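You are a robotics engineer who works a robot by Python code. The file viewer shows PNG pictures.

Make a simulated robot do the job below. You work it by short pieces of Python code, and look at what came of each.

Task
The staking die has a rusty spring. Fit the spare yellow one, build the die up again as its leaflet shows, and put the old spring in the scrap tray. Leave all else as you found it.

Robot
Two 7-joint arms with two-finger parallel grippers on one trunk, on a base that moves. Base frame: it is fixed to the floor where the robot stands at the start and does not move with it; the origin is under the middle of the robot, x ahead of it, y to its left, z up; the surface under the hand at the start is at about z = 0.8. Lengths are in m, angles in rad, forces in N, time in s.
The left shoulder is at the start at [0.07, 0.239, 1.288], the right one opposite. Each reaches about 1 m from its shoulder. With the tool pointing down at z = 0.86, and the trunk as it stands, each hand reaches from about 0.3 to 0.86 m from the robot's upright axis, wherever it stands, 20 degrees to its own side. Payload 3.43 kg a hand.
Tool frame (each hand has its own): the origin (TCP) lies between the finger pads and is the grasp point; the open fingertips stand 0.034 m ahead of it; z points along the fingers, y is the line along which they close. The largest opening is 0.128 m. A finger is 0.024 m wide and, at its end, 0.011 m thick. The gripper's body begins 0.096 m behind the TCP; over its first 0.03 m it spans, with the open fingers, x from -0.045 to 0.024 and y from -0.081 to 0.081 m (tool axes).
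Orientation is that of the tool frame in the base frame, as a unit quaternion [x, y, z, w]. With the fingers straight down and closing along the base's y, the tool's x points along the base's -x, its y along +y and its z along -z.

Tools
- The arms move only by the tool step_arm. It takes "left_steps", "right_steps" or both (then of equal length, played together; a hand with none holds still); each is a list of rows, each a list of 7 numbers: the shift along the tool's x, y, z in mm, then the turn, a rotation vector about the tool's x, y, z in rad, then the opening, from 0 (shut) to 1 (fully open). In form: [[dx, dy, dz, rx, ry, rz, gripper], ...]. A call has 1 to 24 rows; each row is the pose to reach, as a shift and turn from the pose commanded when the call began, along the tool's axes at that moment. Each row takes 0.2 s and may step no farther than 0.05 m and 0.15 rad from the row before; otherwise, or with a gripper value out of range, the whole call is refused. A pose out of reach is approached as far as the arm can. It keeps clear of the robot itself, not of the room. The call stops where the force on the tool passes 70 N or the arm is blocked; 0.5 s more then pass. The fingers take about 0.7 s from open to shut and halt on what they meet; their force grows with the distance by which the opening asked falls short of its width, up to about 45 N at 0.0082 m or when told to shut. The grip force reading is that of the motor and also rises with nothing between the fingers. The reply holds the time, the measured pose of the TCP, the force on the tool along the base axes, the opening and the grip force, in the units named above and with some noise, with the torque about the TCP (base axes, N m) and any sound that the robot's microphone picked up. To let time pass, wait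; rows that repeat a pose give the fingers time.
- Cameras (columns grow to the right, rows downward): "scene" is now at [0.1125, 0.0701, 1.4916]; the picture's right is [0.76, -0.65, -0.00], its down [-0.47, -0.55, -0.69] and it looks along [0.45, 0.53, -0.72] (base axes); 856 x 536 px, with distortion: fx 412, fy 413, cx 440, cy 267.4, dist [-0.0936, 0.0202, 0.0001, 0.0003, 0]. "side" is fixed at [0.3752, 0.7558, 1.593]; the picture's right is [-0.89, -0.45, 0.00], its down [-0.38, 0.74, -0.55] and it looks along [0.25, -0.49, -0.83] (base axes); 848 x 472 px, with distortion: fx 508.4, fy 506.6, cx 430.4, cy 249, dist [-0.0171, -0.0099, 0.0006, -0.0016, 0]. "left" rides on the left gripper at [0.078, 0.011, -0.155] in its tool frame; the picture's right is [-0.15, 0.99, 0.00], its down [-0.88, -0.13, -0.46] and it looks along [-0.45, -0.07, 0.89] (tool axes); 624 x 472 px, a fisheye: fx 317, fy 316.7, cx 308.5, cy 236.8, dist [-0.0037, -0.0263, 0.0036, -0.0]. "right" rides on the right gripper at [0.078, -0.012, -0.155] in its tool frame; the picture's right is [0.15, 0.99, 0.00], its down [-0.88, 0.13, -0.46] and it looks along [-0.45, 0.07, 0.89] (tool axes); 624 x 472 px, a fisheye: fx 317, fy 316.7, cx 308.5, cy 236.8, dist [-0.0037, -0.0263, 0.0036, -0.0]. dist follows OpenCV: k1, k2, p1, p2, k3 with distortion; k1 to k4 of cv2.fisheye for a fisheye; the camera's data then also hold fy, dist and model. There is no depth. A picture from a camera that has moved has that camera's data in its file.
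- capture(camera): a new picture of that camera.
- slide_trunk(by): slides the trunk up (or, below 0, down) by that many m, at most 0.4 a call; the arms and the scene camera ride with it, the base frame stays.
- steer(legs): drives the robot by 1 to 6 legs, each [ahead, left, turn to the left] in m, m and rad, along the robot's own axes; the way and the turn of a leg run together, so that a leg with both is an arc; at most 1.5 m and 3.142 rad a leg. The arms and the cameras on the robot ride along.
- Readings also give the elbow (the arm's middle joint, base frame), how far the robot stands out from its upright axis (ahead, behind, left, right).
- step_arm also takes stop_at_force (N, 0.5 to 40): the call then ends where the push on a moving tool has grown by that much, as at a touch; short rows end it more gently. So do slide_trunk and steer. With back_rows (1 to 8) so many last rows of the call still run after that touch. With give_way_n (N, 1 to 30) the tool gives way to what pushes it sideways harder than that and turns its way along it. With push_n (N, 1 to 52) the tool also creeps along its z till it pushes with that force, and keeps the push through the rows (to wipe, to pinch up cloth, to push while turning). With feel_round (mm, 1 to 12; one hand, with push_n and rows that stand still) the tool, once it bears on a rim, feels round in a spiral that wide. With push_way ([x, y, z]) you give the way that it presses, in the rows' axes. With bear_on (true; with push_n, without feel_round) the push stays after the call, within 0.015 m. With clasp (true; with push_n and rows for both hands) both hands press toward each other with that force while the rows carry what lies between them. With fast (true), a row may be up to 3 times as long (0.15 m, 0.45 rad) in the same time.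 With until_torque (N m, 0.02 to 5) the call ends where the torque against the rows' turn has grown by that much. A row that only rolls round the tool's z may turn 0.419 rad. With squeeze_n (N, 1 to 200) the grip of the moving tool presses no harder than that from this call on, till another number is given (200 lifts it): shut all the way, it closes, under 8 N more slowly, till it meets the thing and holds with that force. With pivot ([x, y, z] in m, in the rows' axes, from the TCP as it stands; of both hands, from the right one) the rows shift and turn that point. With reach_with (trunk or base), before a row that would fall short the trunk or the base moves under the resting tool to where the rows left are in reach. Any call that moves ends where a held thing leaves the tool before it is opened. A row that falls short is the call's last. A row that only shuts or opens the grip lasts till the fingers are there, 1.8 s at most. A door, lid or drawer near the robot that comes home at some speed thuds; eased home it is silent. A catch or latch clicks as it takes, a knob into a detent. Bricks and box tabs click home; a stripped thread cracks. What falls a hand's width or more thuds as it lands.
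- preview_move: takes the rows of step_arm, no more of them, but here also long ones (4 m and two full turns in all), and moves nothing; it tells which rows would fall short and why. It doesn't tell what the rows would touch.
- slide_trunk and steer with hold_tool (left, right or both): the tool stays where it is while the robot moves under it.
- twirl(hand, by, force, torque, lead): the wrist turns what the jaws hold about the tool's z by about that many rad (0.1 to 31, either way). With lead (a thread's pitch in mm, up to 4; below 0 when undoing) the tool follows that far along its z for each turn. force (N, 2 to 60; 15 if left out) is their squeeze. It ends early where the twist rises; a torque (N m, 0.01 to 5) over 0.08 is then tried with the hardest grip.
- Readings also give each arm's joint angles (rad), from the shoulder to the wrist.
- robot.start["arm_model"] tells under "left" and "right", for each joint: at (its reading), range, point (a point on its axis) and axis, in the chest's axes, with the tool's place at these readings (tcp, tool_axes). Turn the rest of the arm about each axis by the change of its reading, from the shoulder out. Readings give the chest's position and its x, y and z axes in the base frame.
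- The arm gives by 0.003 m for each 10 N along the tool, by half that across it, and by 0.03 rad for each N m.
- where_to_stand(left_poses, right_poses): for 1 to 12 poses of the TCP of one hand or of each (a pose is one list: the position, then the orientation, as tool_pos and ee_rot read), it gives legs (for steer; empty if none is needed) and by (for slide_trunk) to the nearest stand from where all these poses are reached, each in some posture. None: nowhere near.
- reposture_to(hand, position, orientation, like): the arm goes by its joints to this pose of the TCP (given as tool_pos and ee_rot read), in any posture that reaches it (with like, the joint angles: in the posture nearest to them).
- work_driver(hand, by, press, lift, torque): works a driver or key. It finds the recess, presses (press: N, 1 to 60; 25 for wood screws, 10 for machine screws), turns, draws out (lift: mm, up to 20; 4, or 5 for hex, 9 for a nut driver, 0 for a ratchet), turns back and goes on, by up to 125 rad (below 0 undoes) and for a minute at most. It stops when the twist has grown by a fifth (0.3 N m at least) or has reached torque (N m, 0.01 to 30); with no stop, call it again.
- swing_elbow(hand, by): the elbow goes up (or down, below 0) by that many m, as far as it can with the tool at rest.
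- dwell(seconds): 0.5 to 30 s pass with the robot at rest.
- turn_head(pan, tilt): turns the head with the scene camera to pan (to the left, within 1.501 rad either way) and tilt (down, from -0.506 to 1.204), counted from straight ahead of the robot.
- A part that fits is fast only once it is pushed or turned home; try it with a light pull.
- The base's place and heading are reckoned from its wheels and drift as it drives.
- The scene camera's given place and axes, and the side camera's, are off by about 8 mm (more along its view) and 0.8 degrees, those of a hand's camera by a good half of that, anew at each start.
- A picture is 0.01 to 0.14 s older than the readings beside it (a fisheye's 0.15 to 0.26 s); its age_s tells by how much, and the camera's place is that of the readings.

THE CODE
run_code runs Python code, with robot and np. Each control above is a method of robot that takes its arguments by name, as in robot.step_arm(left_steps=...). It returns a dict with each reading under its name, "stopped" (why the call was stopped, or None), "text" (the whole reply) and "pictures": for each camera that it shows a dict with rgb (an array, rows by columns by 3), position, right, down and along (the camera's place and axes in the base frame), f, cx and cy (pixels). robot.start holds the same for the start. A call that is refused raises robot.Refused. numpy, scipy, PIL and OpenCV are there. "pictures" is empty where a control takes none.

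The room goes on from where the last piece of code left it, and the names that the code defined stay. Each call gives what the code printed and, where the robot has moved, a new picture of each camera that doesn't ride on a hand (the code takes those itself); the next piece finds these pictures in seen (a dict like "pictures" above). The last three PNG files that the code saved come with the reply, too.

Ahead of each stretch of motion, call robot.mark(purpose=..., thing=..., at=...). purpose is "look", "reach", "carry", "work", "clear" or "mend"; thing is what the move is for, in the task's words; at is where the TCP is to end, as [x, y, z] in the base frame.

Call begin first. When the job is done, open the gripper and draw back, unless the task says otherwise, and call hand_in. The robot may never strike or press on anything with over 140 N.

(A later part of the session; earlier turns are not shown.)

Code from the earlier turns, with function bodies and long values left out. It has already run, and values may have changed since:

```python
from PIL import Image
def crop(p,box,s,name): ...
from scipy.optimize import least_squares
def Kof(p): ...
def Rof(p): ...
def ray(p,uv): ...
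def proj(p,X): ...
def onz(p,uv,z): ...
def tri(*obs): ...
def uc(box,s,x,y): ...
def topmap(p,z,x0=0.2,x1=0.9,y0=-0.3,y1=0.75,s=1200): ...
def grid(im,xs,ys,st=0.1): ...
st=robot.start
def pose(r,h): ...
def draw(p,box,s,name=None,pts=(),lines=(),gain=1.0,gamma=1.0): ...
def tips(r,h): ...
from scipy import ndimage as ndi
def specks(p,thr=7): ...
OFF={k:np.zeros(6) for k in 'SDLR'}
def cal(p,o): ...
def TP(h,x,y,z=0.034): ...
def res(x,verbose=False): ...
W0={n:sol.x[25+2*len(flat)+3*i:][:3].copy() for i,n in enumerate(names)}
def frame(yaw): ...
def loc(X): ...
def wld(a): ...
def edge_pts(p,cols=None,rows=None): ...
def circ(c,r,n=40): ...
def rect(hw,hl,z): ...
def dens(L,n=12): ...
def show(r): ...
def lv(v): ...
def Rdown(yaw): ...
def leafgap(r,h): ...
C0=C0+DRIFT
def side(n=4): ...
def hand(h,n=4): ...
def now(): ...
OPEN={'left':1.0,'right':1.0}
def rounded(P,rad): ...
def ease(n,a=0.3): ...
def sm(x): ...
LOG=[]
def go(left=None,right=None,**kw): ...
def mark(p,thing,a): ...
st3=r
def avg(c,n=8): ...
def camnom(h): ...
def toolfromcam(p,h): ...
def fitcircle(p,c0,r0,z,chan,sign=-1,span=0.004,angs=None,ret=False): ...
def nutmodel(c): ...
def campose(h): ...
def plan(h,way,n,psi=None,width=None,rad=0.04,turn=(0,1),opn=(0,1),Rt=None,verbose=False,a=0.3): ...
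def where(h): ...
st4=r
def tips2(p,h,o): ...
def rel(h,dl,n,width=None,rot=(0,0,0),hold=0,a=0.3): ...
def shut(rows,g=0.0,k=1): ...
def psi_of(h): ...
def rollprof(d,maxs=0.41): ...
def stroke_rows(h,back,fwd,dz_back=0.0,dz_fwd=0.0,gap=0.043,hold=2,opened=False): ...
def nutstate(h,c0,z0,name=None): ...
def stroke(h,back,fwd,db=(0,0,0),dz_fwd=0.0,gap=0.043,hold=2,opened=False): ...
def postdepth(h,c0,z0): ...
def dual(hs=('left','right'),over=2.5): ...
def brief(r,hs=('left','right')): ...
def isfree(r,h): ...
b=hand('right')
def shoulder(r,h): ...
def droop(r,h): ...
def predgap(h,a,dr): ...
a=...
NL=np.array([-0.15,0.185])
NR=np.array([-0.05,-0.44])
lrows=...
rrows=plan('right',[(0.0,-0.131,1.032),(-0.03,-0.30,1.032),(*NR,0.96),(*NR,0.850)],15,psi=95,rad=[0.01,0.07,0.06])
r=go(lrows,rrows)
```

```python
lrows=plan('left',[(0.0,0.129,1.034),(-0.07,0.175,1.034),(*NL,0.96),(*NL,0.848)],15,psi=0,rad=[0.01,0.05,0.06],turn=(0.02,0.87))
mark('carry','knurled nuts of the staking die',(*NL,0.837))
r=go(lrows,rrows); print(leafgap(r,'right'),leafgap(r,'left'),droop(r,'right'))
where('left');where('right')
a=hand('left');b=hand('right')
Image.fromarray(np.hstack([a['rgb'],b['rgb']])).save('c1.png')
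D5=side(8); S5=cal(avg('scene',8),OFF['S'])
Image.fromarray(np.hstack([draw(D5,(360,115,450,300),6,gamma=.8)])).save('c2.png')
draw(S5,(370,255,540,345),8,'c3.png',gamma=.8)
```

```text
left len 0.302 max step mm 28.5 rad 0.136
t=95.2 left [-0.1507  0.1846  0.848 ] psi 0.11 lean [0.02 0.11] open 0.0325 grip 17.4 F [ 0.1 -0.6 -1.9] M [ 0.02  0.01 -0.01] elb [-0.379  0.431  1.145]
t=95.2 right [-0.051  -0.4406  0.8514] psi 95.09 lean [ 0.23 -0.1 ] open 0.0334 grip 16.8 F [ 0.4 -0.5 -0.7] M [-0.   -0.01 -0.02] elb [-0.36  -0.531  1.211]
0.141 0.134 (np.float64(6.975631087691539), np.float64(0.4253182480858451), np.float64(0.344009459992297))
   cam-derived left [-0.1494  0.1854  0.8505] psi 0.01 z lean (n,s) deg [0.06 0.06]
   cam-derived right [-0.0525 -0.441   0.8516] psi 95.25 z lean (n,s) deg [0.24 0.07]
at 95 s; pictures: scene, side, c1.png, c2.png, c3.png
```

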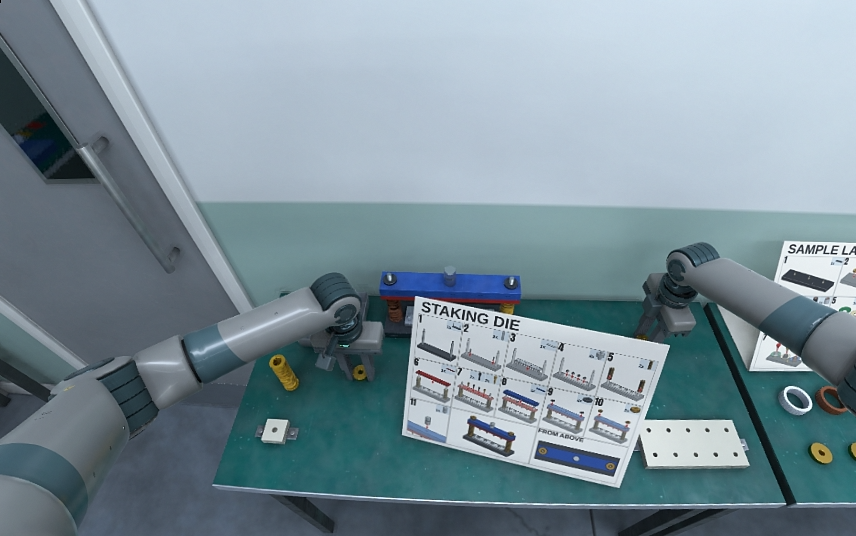

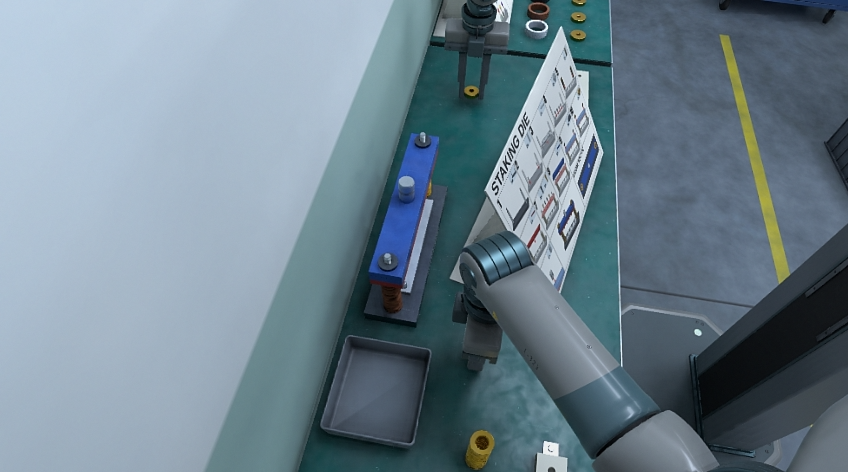

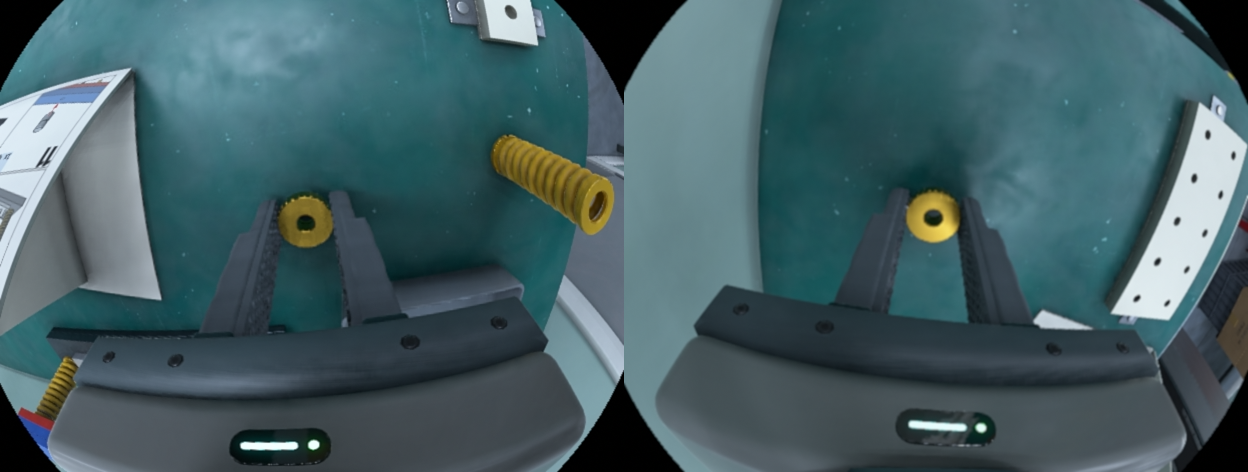

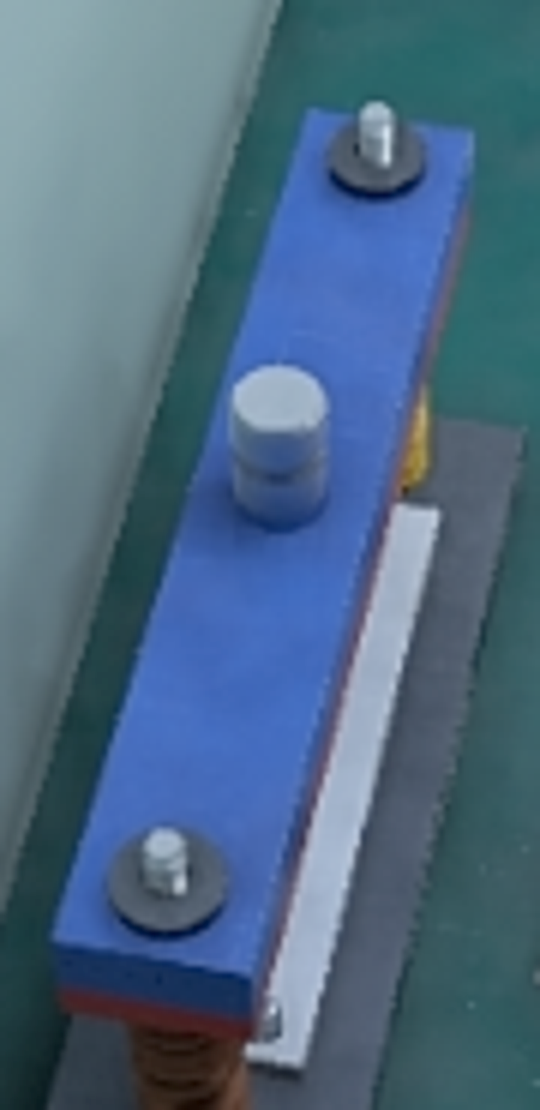

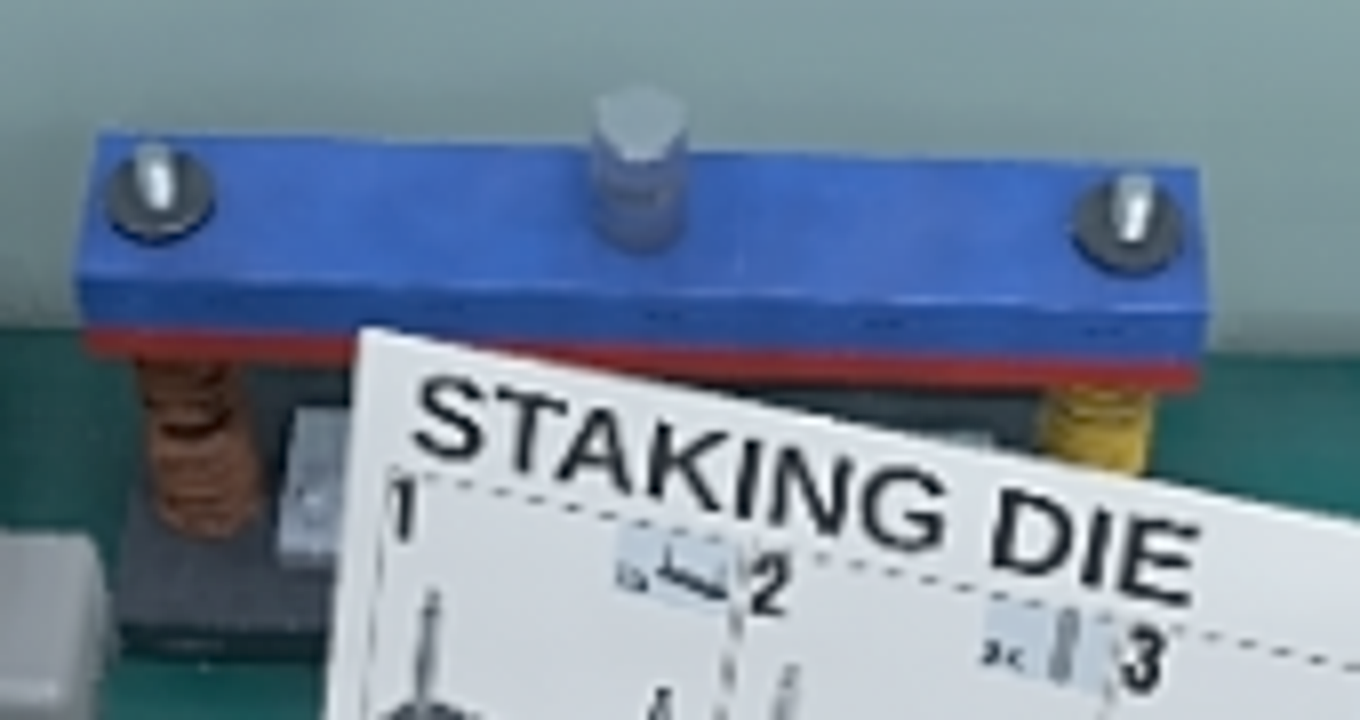

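```python
def lin(h,dl,n,width=None,hold=0):
    t0,R0_=campose(h); dv=R0_.T@(wld(dl)-C0)*1000; g=OPEN[h] if width is None else width/0.128
    return [[*map(float,dv*(k+1)/n),0,0,0,float(g)] for k in range(n)]+[[*map(float,dv),0,0,0,float(g)]]*hold
L5=hand('left',8)
mark('carry','left knurled nut',(*NL,0.836))
r=go(lin('left',(0,0,-0.019),6),None,stop_at_force=2.5); ZL=where('left')
mark('carry','right knurled nut',(*NR,0.837))
r=go(None,lin('right',(0,0,-0.019),6),stop_at_force=2.5); ZR=where('right')
a=hand('left');b=hand('right')
Image.fromarray(np.hstack([draw(a,(240,150,380,290),6,gamma=.7),draw(b,(240,150,380,290),6,gamma=.7)])).save('c1.png')
```

```text
STOPPED: stopped in row 6 (left hand): the force on the tool changed by as much as was asked; the commanded pose now lies on the row's line, as far along as the tool got
  > stopped in row 6 (left hand): the force on the tool changed by as much as was asked; the commanded pose now lies on the row's line, as far along as the tool got
t=97.0 left [-0.149   0.1839  0.835 ] psi 0.11 lean [0. 0.] open 0.0325 grip 17.8 F [-0.5 -0.3  0.4] M [-0.02  0.01 -0.02] elb [-0.382  0.426  1.139]
   cam-derived left [-0.1489  0.1837  0.8358] psi 0.08 z lean (n,s) deg [-0.03 -0.07]
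STOPPED: stopped in row 6 (right hand): the force on the tool changed by as much as was asked; the commanded pose now lies on the row's line, as far along as the tool got
  > stopped in row 6 (right hand): the force on the tool changed by as much as was asked; the commanded pose now lies on the row's line, as far along as the tool got
t=99.0 right [-0.0524 -0.4406  0.8366] psi 95.09 lean [ 0.15 -0.18] open 0.0334 grip 16.6 F [ 0.1  0.3 -1. ] M [ 0.01  0.01 -0.01] elb [-0.36  -0.525  1.205]
   cam-derived right [-0.0517 -0.4399  0.8357] psi 95.16 z lean (n,s) deg [0.19 0.1 ]
at 99 s; pictures: scene, side, c1.png
```

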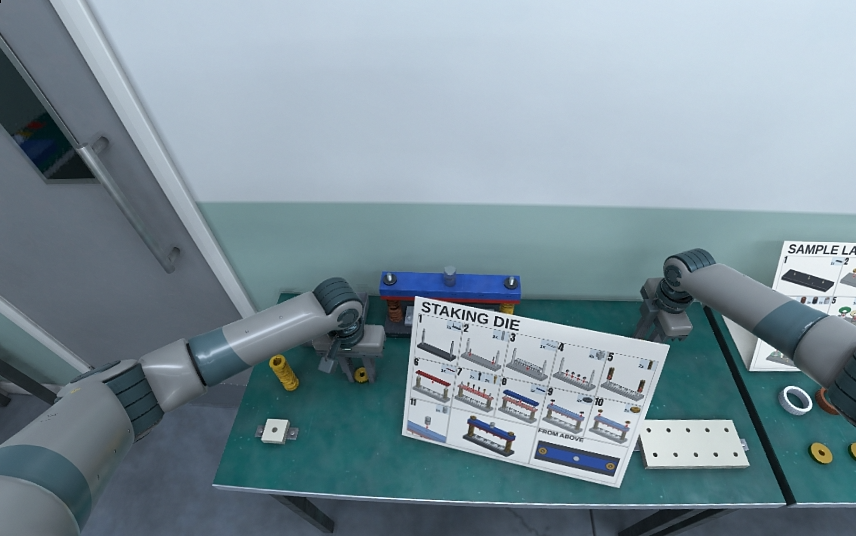

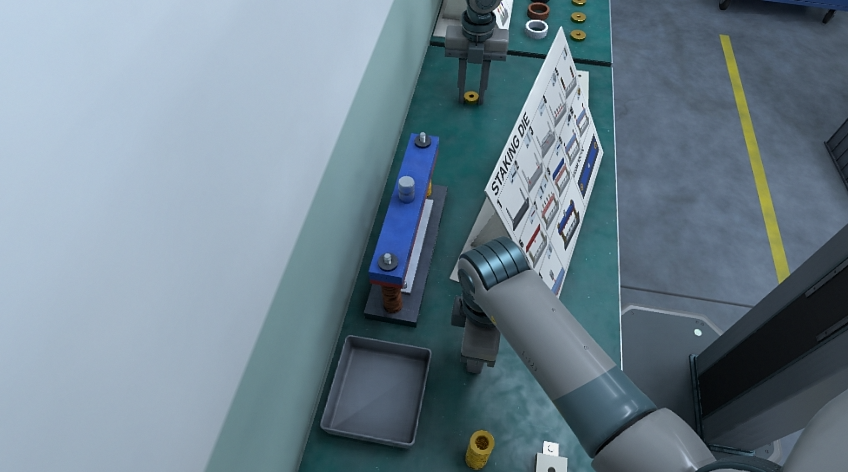

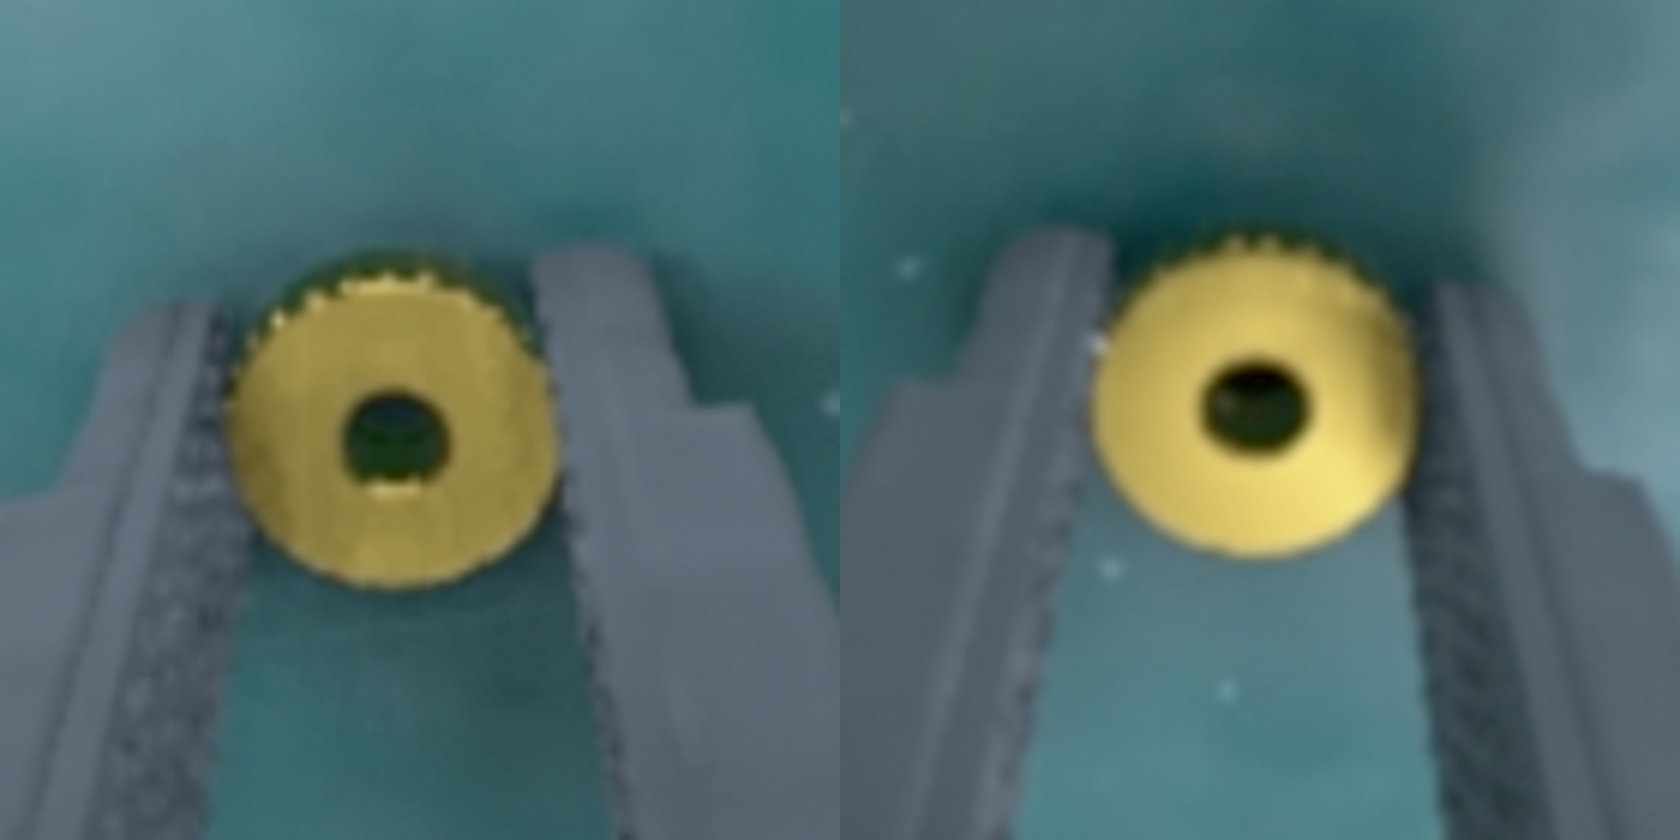

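```python
def pre(rows,width): return [[0,0,0,0,0,0,width/0.128]]+rows
OPEN['left']=OPEN['right']=0.047/0.128
lrows=plan('left',[(ZL[0],ZL[1],0.89),(-0.135,0.19,0.94)],8,psi=0,width=0.05,rad=0.03)
rrows=plan('right',[(ZR[0],ZR[1],0.93),(-0.02,-0.27,1.06),(0.0,-0.002,1.06),(0.0,-0.002,1.03)],19,psi=90,width=0.068,rad=[0.06,0.08,0.028],verbose=False)
lrows=lrows+[lrows[-1]]*(len(rrows)-len(lrows))
print(robot.preview_move(left_steps=lrows,right_steps=rrows)['text'])
mark('reach','blue and red plates of the staking die',(0,-0.002,0.94))
r=go(pre(lrows,0.047),pre(rrows,0.047)); print(leafgap(r,'right'))
where('left');where('right')
R6=hand('right',8); L6=hand('left',8)
draw(R6,(0,0,624,472),2,'c1.png',gamma=.8)
draw(L6,(0,0,624,472),2,'c2.png',gamma=.8)
```

```text
left len 0.106 max step mm 18.8 rad 0.0
right len 0.585 max step mm 43.6 rad 0.007
every row is in reach
t=104.3 left [-0.1339  0.1912  0.9376] psi 0.11 lean [0.02 0.11] open 0.0495 grip 0.1 F [-0.1  0.4  0.2] M [ 0.02  0.04 -0.04] elb [-0.363  0.444  1.176]
t=104.3 right [ 0.0006 -0.0013  1.0295] psi 90.0 lean [-0.02 -0.16] open 0.0674 grip 0.0 F [ 0.4  0.3 -0.4] M [0.03 0.01 0.02] elb [-0.223 -0.26   1.266]
0.202
   cam-derived left [-0.1349  0.1918  0.9385] psi 0.06 z lean (n,s) deg [0.08 0.14]
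   cam-derived right [-0.0004 -0.0006  1.0289] psi 89.98 z lean (n,s) deg [-0.02 -0.05]
at 104 s; pictures: scene, side, c1.png, c2.png
```

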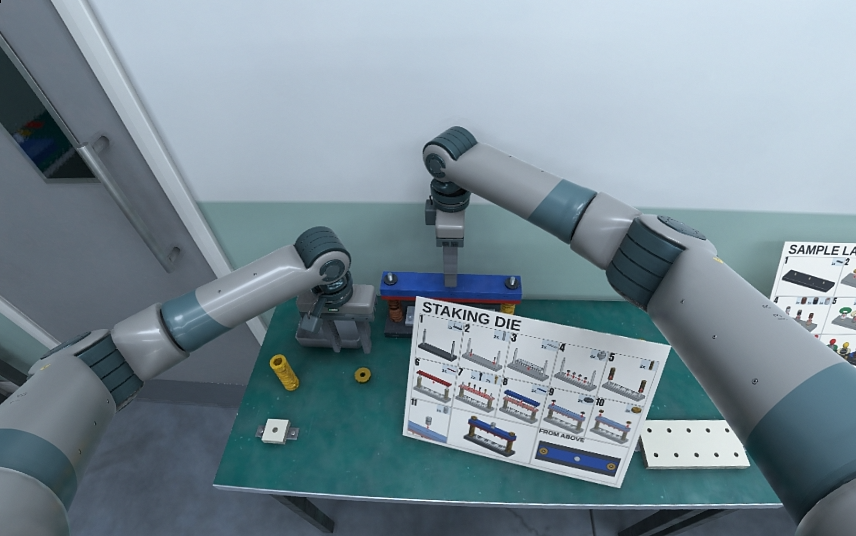

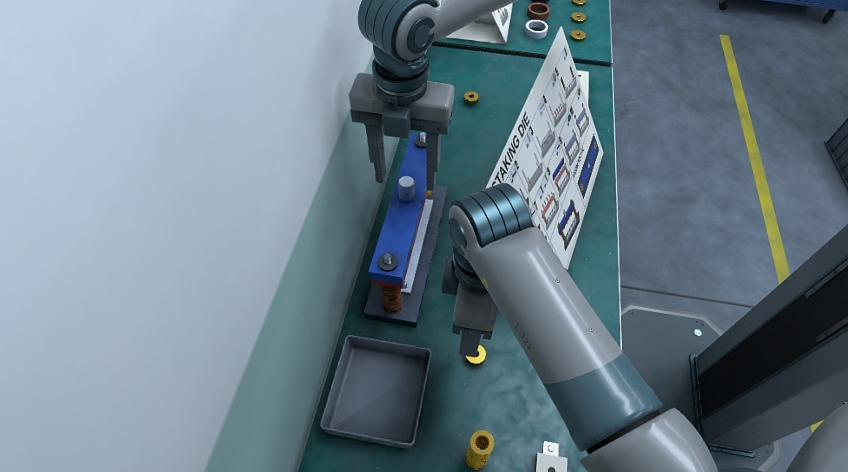

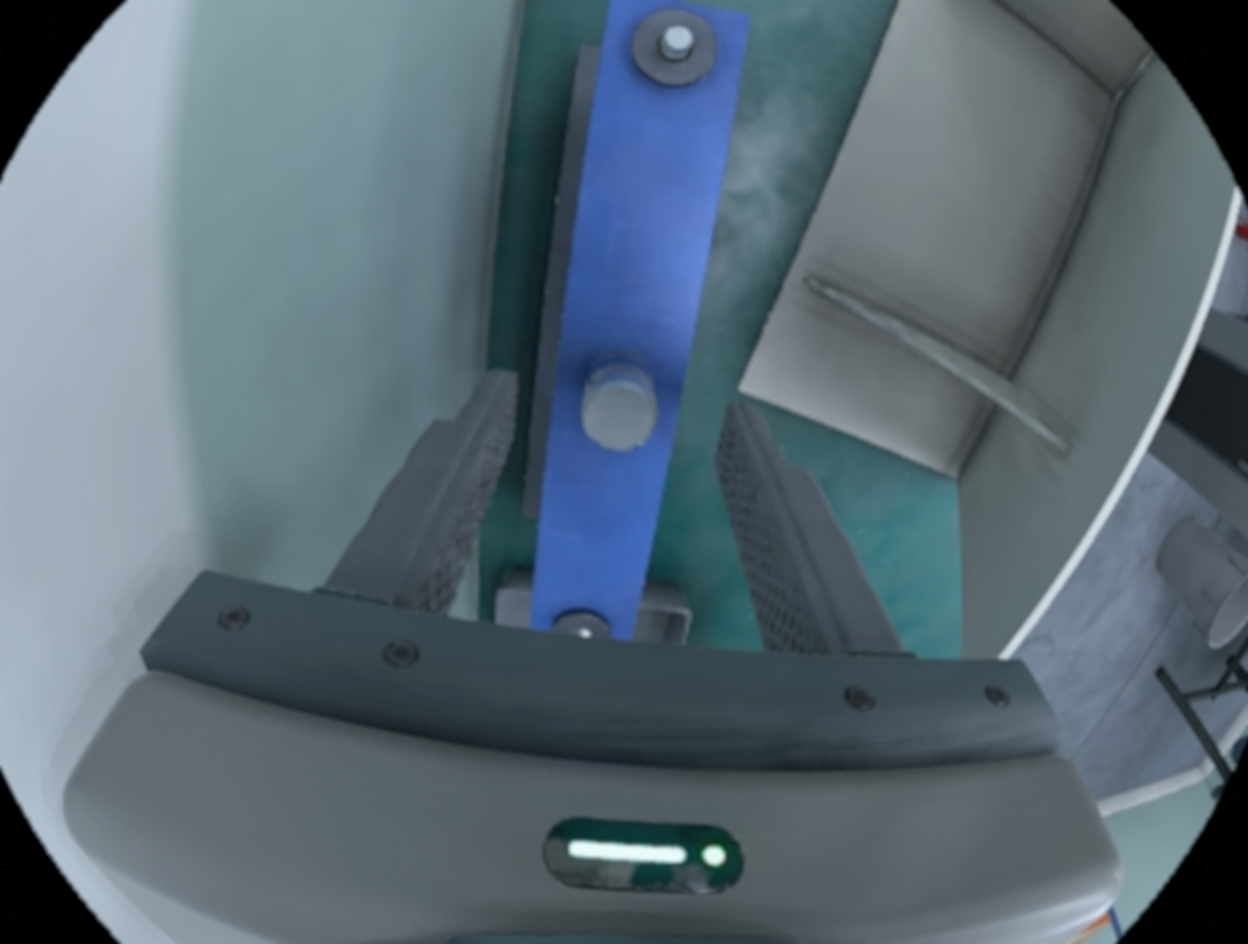

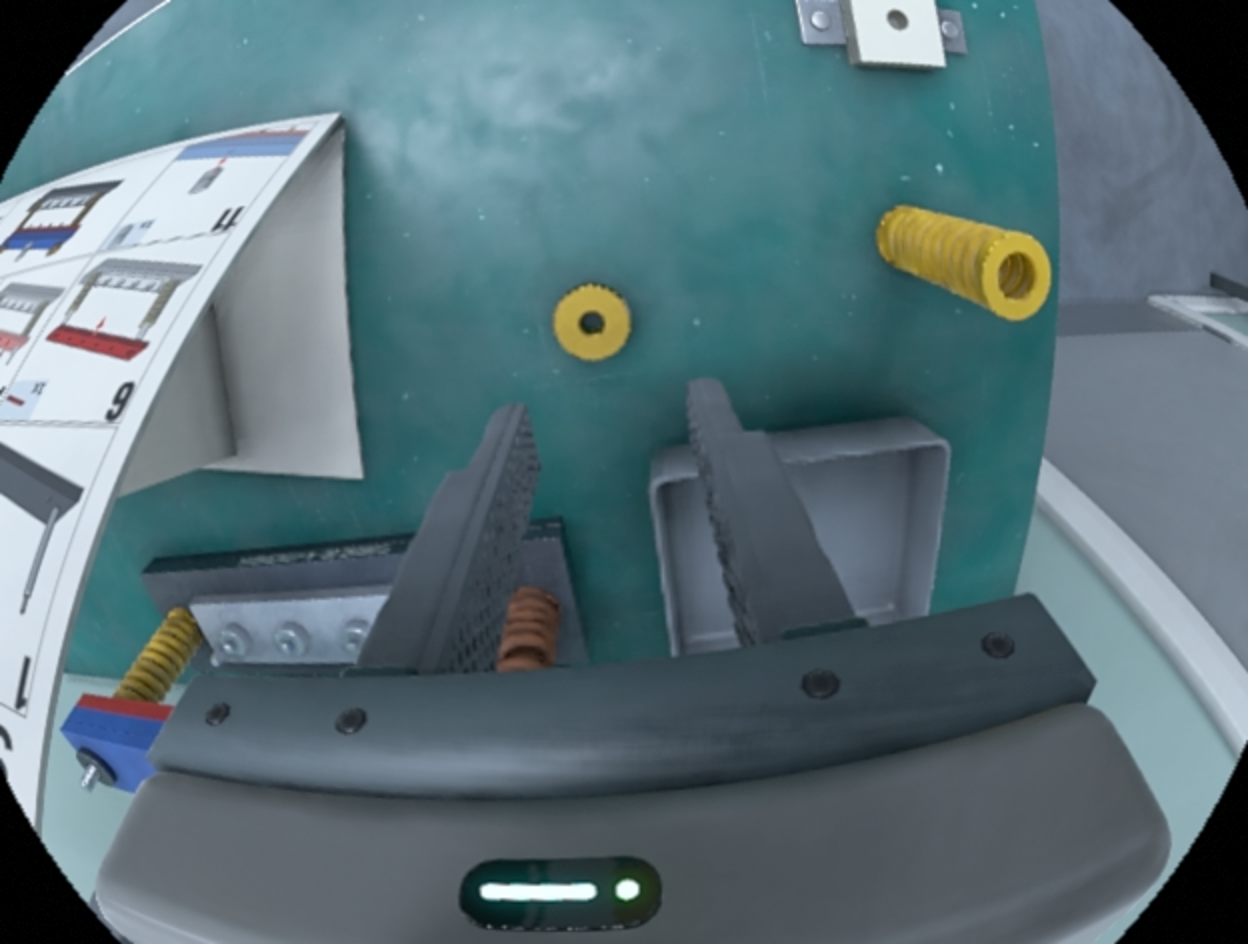

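```python
def edgefit(p,z,ss,d0,sign,chan=(-1,0,1),span=0.005):
    im=p['rgb'].astype(np.float32)@np.array(chan,np.float32); out=[]
    for s in ss:
        dd=np.linspace(d0-span,d0+span,81); uv=proj(p,wld(np.c_[dd,np.full(81,s),np.full(81,z)]))
        v=ndi.map_coordinates(im,[uv[:,1],uv[:,0]],order=1); g=sign*ndi.gaussian_filter1d(v,3,order=1); w=np.clip(g-0.6*g.max(),0,None)
        out.append(w@dd/w.sum())
    out=np.array(out); s=least_squares(lambda x:(x[0]+x[1]*ss-out)*1000,[d0,0],loss='cauchy',f_scale=.2)
    return s.x[0],np.degrees(s.x[1]),np.median(abs(s.fun))
ss=np.linspace(-0.135,0.10,40)
for z in (0.952,0.954):
    a=edgefit(R6,z,ss,0.025,-1,(0,-1,1)); b=edgefit(R6,z,ss,-0.025,1,(0,-1,1)); print(z,a,b,'mid',(a[0]+b[0])/2,'w',a[0]-b[0])
print('post',fitcircle(R6,(0,-0.129),.0042,.976,(1,1,1),span=0.002))
print('washer',fitcircle(R6,(0,-0.129),.015,.957,(-1,0,1),sign=1))
print('shank',fitcircle(R6,(0,-0.001),.012,.992,(1,0,-1),angs=np.arange(-20,200,5)))
a=draw(R6,(300,0,380,60),10,gamma=.8); Image.fromarray(a).save('c1.png')
draw(L6,(20,290,130,410),8,'c2.png',gamma=.7)
```

```text
0.952 (np.float64(0.02494189089149965), np.float64(0.17092363385518924), np.float64(0.04804764339383372)) (np.float64(-0.025249788439154194), np.float64(0.07500897529553595), np.float64(0.058001831083549435)) mid -0.00015394877382727233 w 0.05019167933065384
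0.954 (np.float64(0.024841225552380775), np.float64(0.18125667656925276), np.float64(0.04427819109536872)) (np.float64(-0.024945085023893563), np.float64(0.06977252712780548), np.float64(0.05484821661748754)) mid -5.1929735756394216e-05 w 0.049786310576274334
post (array([-0.0002, -0.1285,  0.976 ]), np.float64(0.00411027233098866), np.float64(0.0961837303641252))
washer (array([-0.0003, -0.1291,  0.957 ]), np.float64(0.015266750726735967), np.float64(0.14904549861576194))
shank (array([ 0.0002, -0.002 ,  0.992 ]), np.float64(0.012476731973903931), np.float64(0.08279572332280279))
at 104 s; pictures: c1.png, c2.png
```

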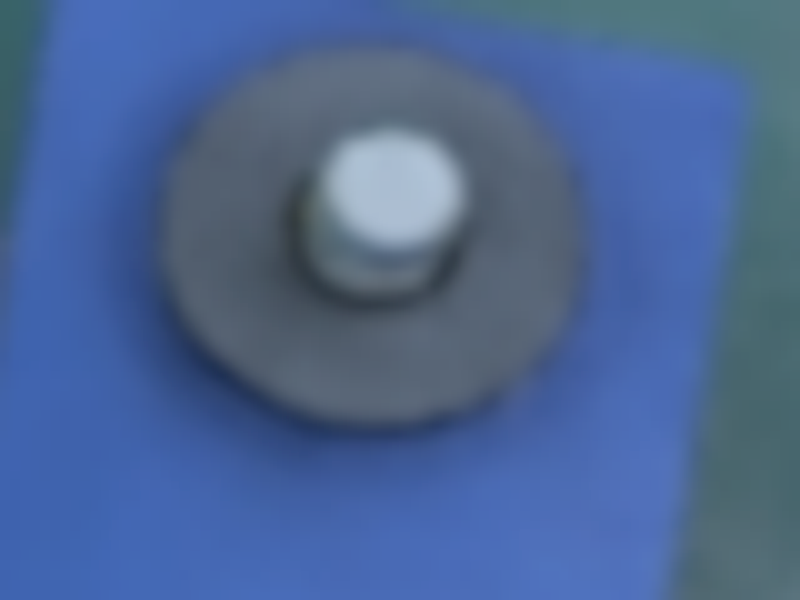

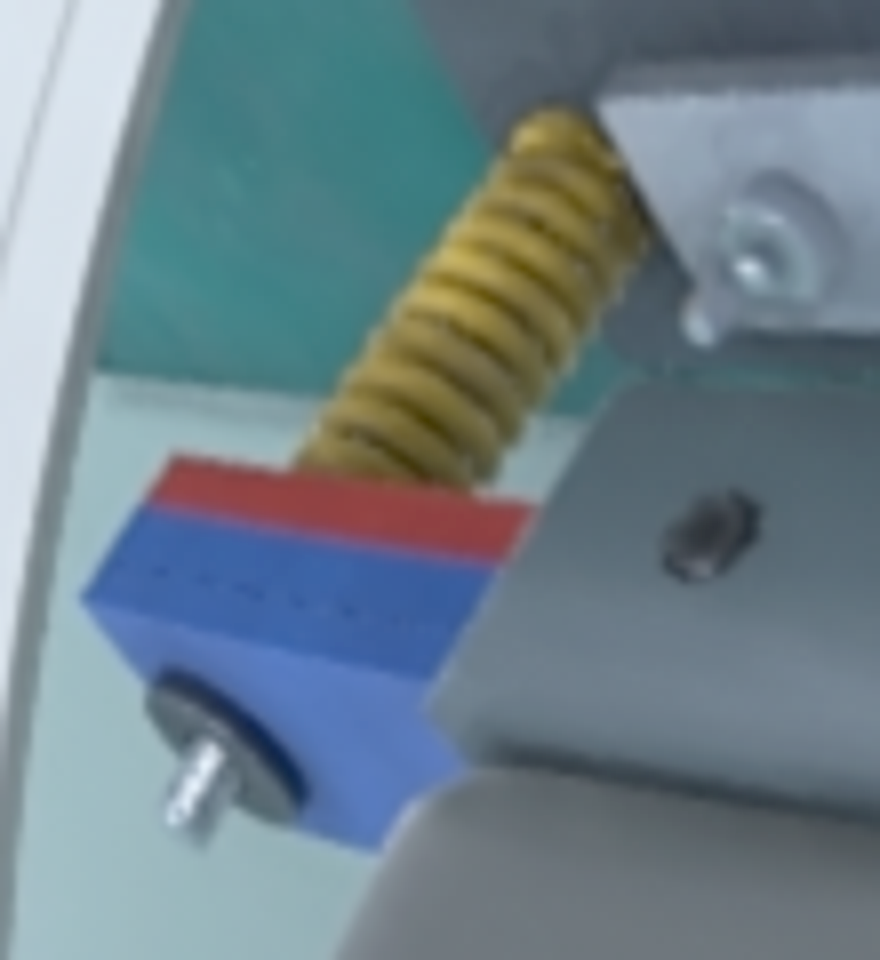

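```python
mark('reach','blue and red plates of the staking die',(0,-0.001,0.94))
rows=plan('right',[(0.0,-0.001,0.940)],6,psi=89.9,width=0.060)
r=go(None,rows); where('right')
R7=hand('right',4)
ss=np.linspace(-0.09,-0.03,15); ss=np.r_[ss,np.linspace(0.04,0.05,3)]
a=edgefit(R7,0.953,ss,0.025,-1,(0,-1,1)); b=edgefit(R7,0.953,ss,-0.025,1,(0,-1,1)); print(a,b,'mid',(a[0]+b[0])/2,'w',a[0]-b[0])
draw(R7,(0,0,624,472),2,'c1.png',gamma=.8)
```

```text
right len 0.089 max step mm 21.0 rad 0.0
t=106.9 right [-0.0006 -0.0022  0.9379] psi 90.0 lean [ 0.02 -0.41] open 0.0604 grip 0.1 F [-0.4  0.4 -0.1] M [-0.02 -0.01  0.  ] elb [-0.244 -0.237  1.229]
   cam-derived right [-0.0008 -0.0013  0.9398] psi 90.05 z lean (n,s) deg [-0.01 -0.31]
(np.float64(0.0264065748164079), np.float64(0.09572384093736555), np.float64(0.028454036842616437)) (np.float64(-0.02368367055041678), np.float64(0.05648939763822596), np.float64(0.01889743128277374)) mid 0.0013614521329955616 w 0.05009024536682468
at 107 s; pictures: scene, side, c1.png
```

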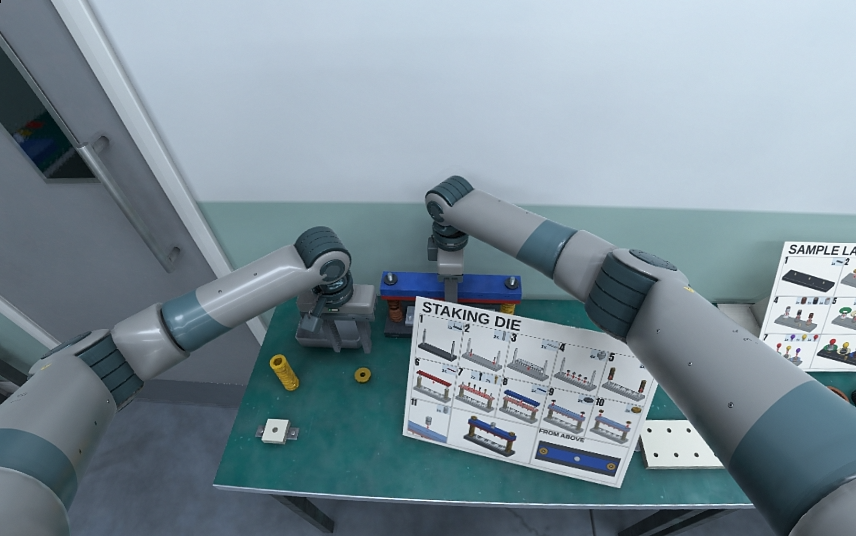

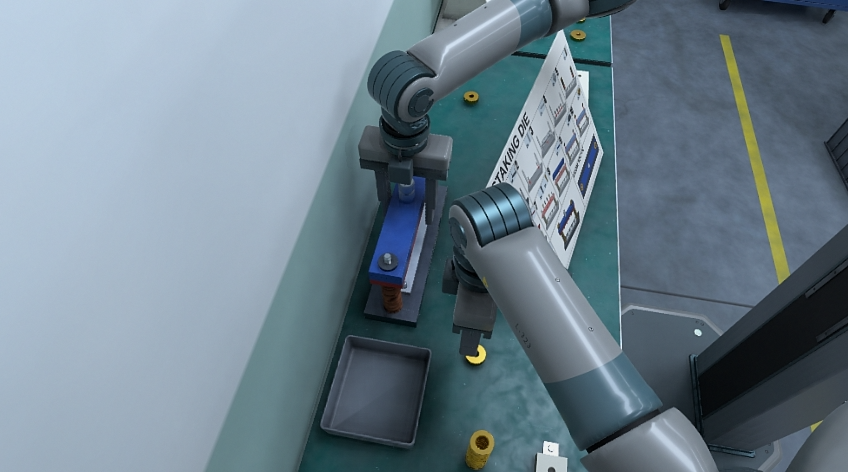

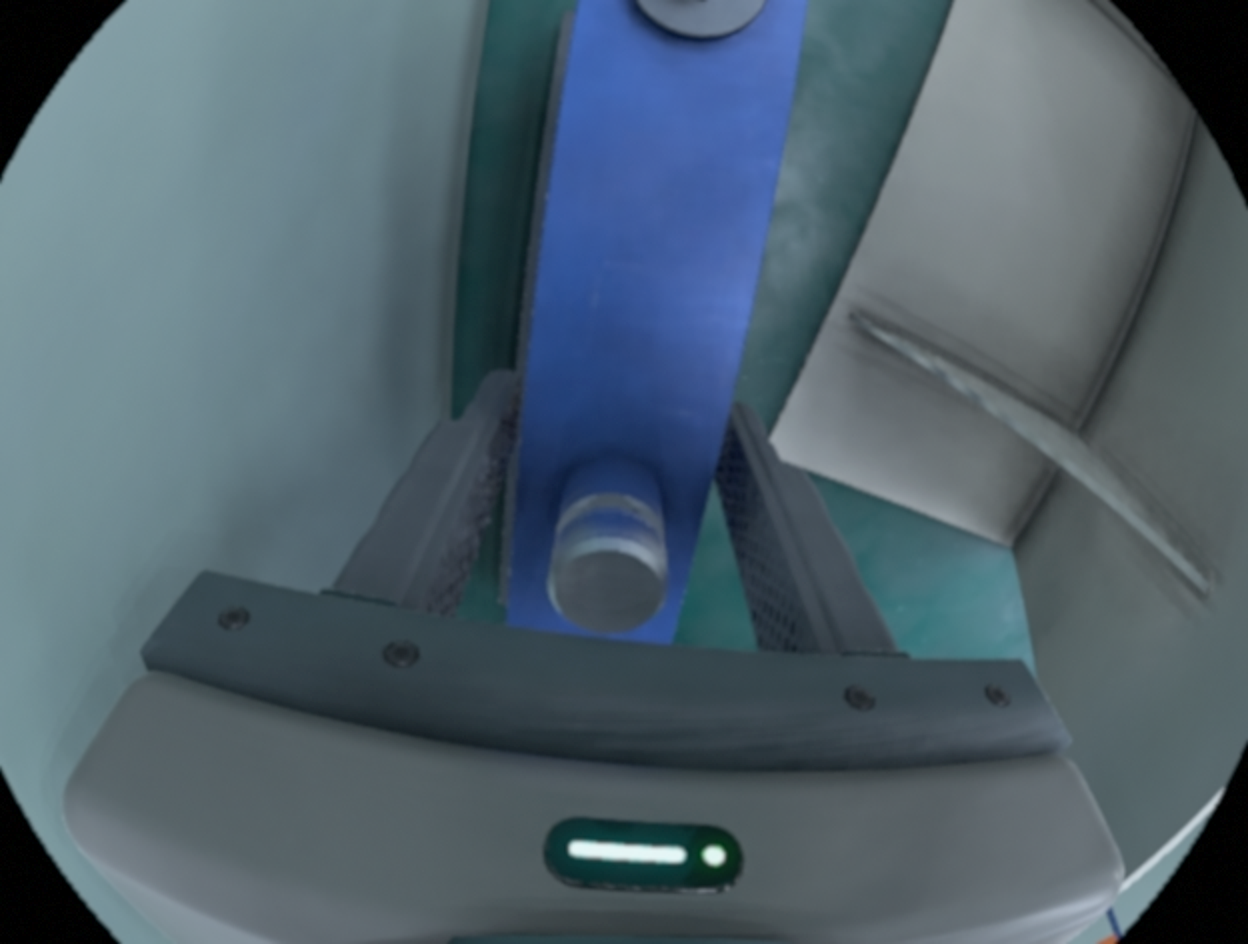

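```python
rows=shut(rel('right',(0.0015,0.0003,0),1,rot=(0.25,0,-0.1)),k=3)
r=go(None,rows,squeeze_n=200); G0=where('right'); GPOSE=campose('right'); Gr=r
R8=hand('right',6); D8=side(8)
ss=np.r_[np.linspace(-0.09,-0.03,15),np.linspace(0.04,0.05,3)]
a=edgefit(R8,0.953,ss,0.025,-1,(0,-1,1)); b=edgefit(R8,0.953,ss,-0.025,1,(0,-1,1)); print(a,b,'mid',(a[0]+b[0])/2,'w',a[0]-b[0])
draw(D8,(350,120,470,330),6,'c1.png',gamma=.7)
```

```text
t=107.9 right [ 0.0008 -0.0027  0.9388] psi 89.91 lean [-0.27 -0.21] open 0.0499 grip 44.4 F [-0.2  1.   0.8] M [-0.26  0.07 -0.05] elb [-0.242 -0.236  1.229]
   cam-derived right [ 0.0019 -0.0015  0.9394] psi 89.79 z lean (n,s) deg [-0.23 -0.12]
(np.float64(0.027784146828540374), np.float64(0.16763320420981948), np.float64(0.03280081938732485)) (np.float64(-0.02227860326063507), np.float64(0.09993013346294986), np.float64(0.024655604680833346)) mid 0.002752771783952652 w 0.05006275008917545
at 108 s; pictures: scene, side, c1.png
```

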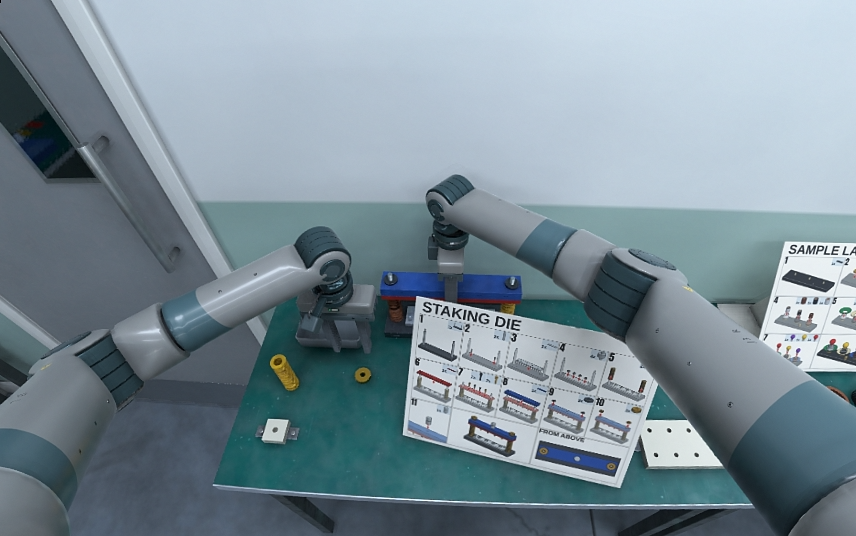

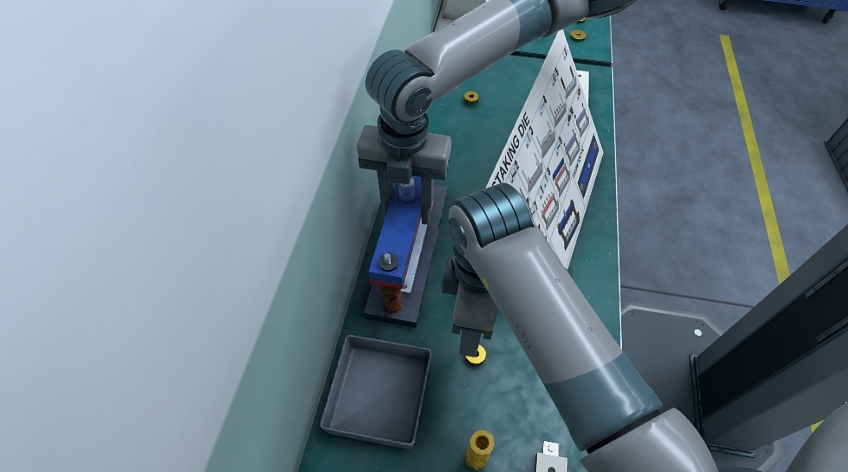

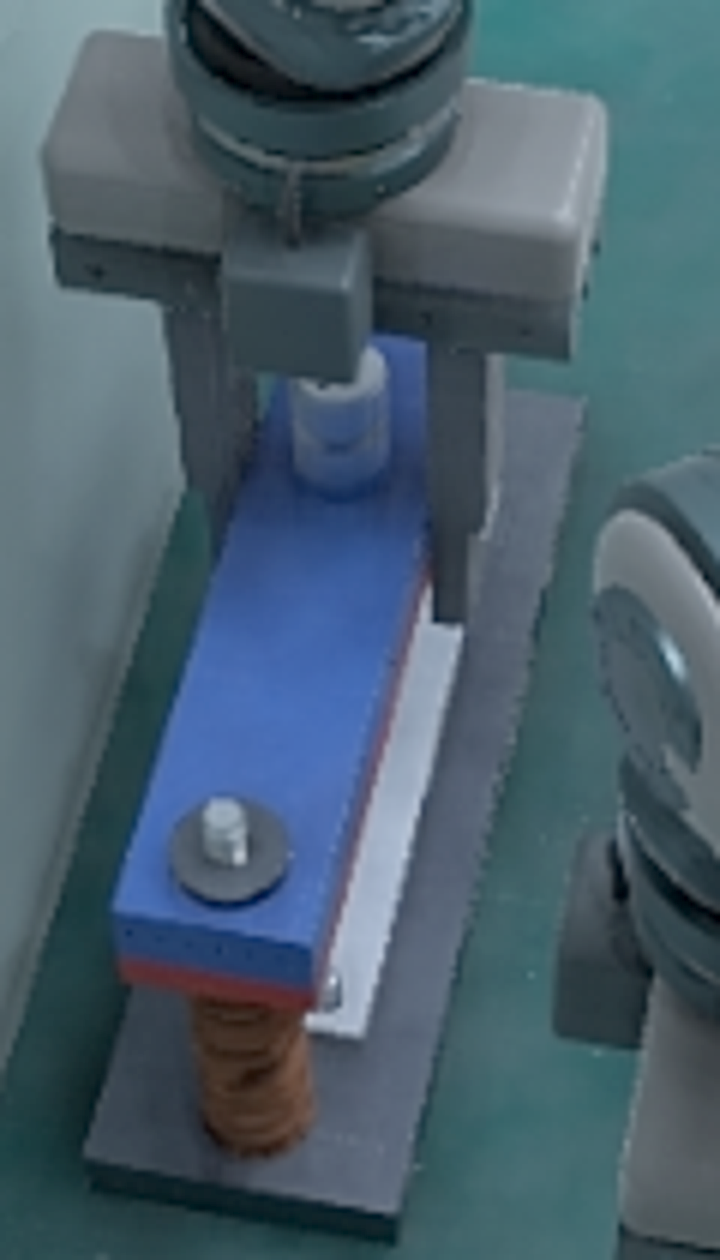

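```python
REF={}
def snap(tag):
    REF[tag]=dict(raw=avg('right',6),side=avg('side',6),scene=avg('scene',6),r=now(),pose=campose('right'))
snap(0)
mark('work','blue and red plates of the staking die',(0.001,-0.002,0.953))
r=go(None,lin('right',(0,0,0.016),5,hold=2),stop_at_force=30); where('right')
snap(1)
Image.fromarray(np.hstack([draw(REF[0]['side'],(350,150,450,330),7,gamma=.7),draw(REF[1]['side'],(350,150,450,330),7,gamma=.7)])).save('c1.png')
draw(REF[1]['scene'],(370,245,540,345),8,'c2.png',gamma=.8)
```

```text
t=109.5 right [ 0.0015 -0.0028  0.9494] psi 89.75 lean [ 0.07 -0.09] open 0.0499 grip 44.9 F [ -3.2   0.4 -17.5] M [-0.08  0.03  0.11] elb [-0.241 -0.245  1.23 ]
   cam-derived right [ 0.0011 -0.0019  0.9492] psi 89.68 z lean (n,s) deg [-0.    0.02]
at 110 s; pictures: scene, side, c1.png, c2.png
```

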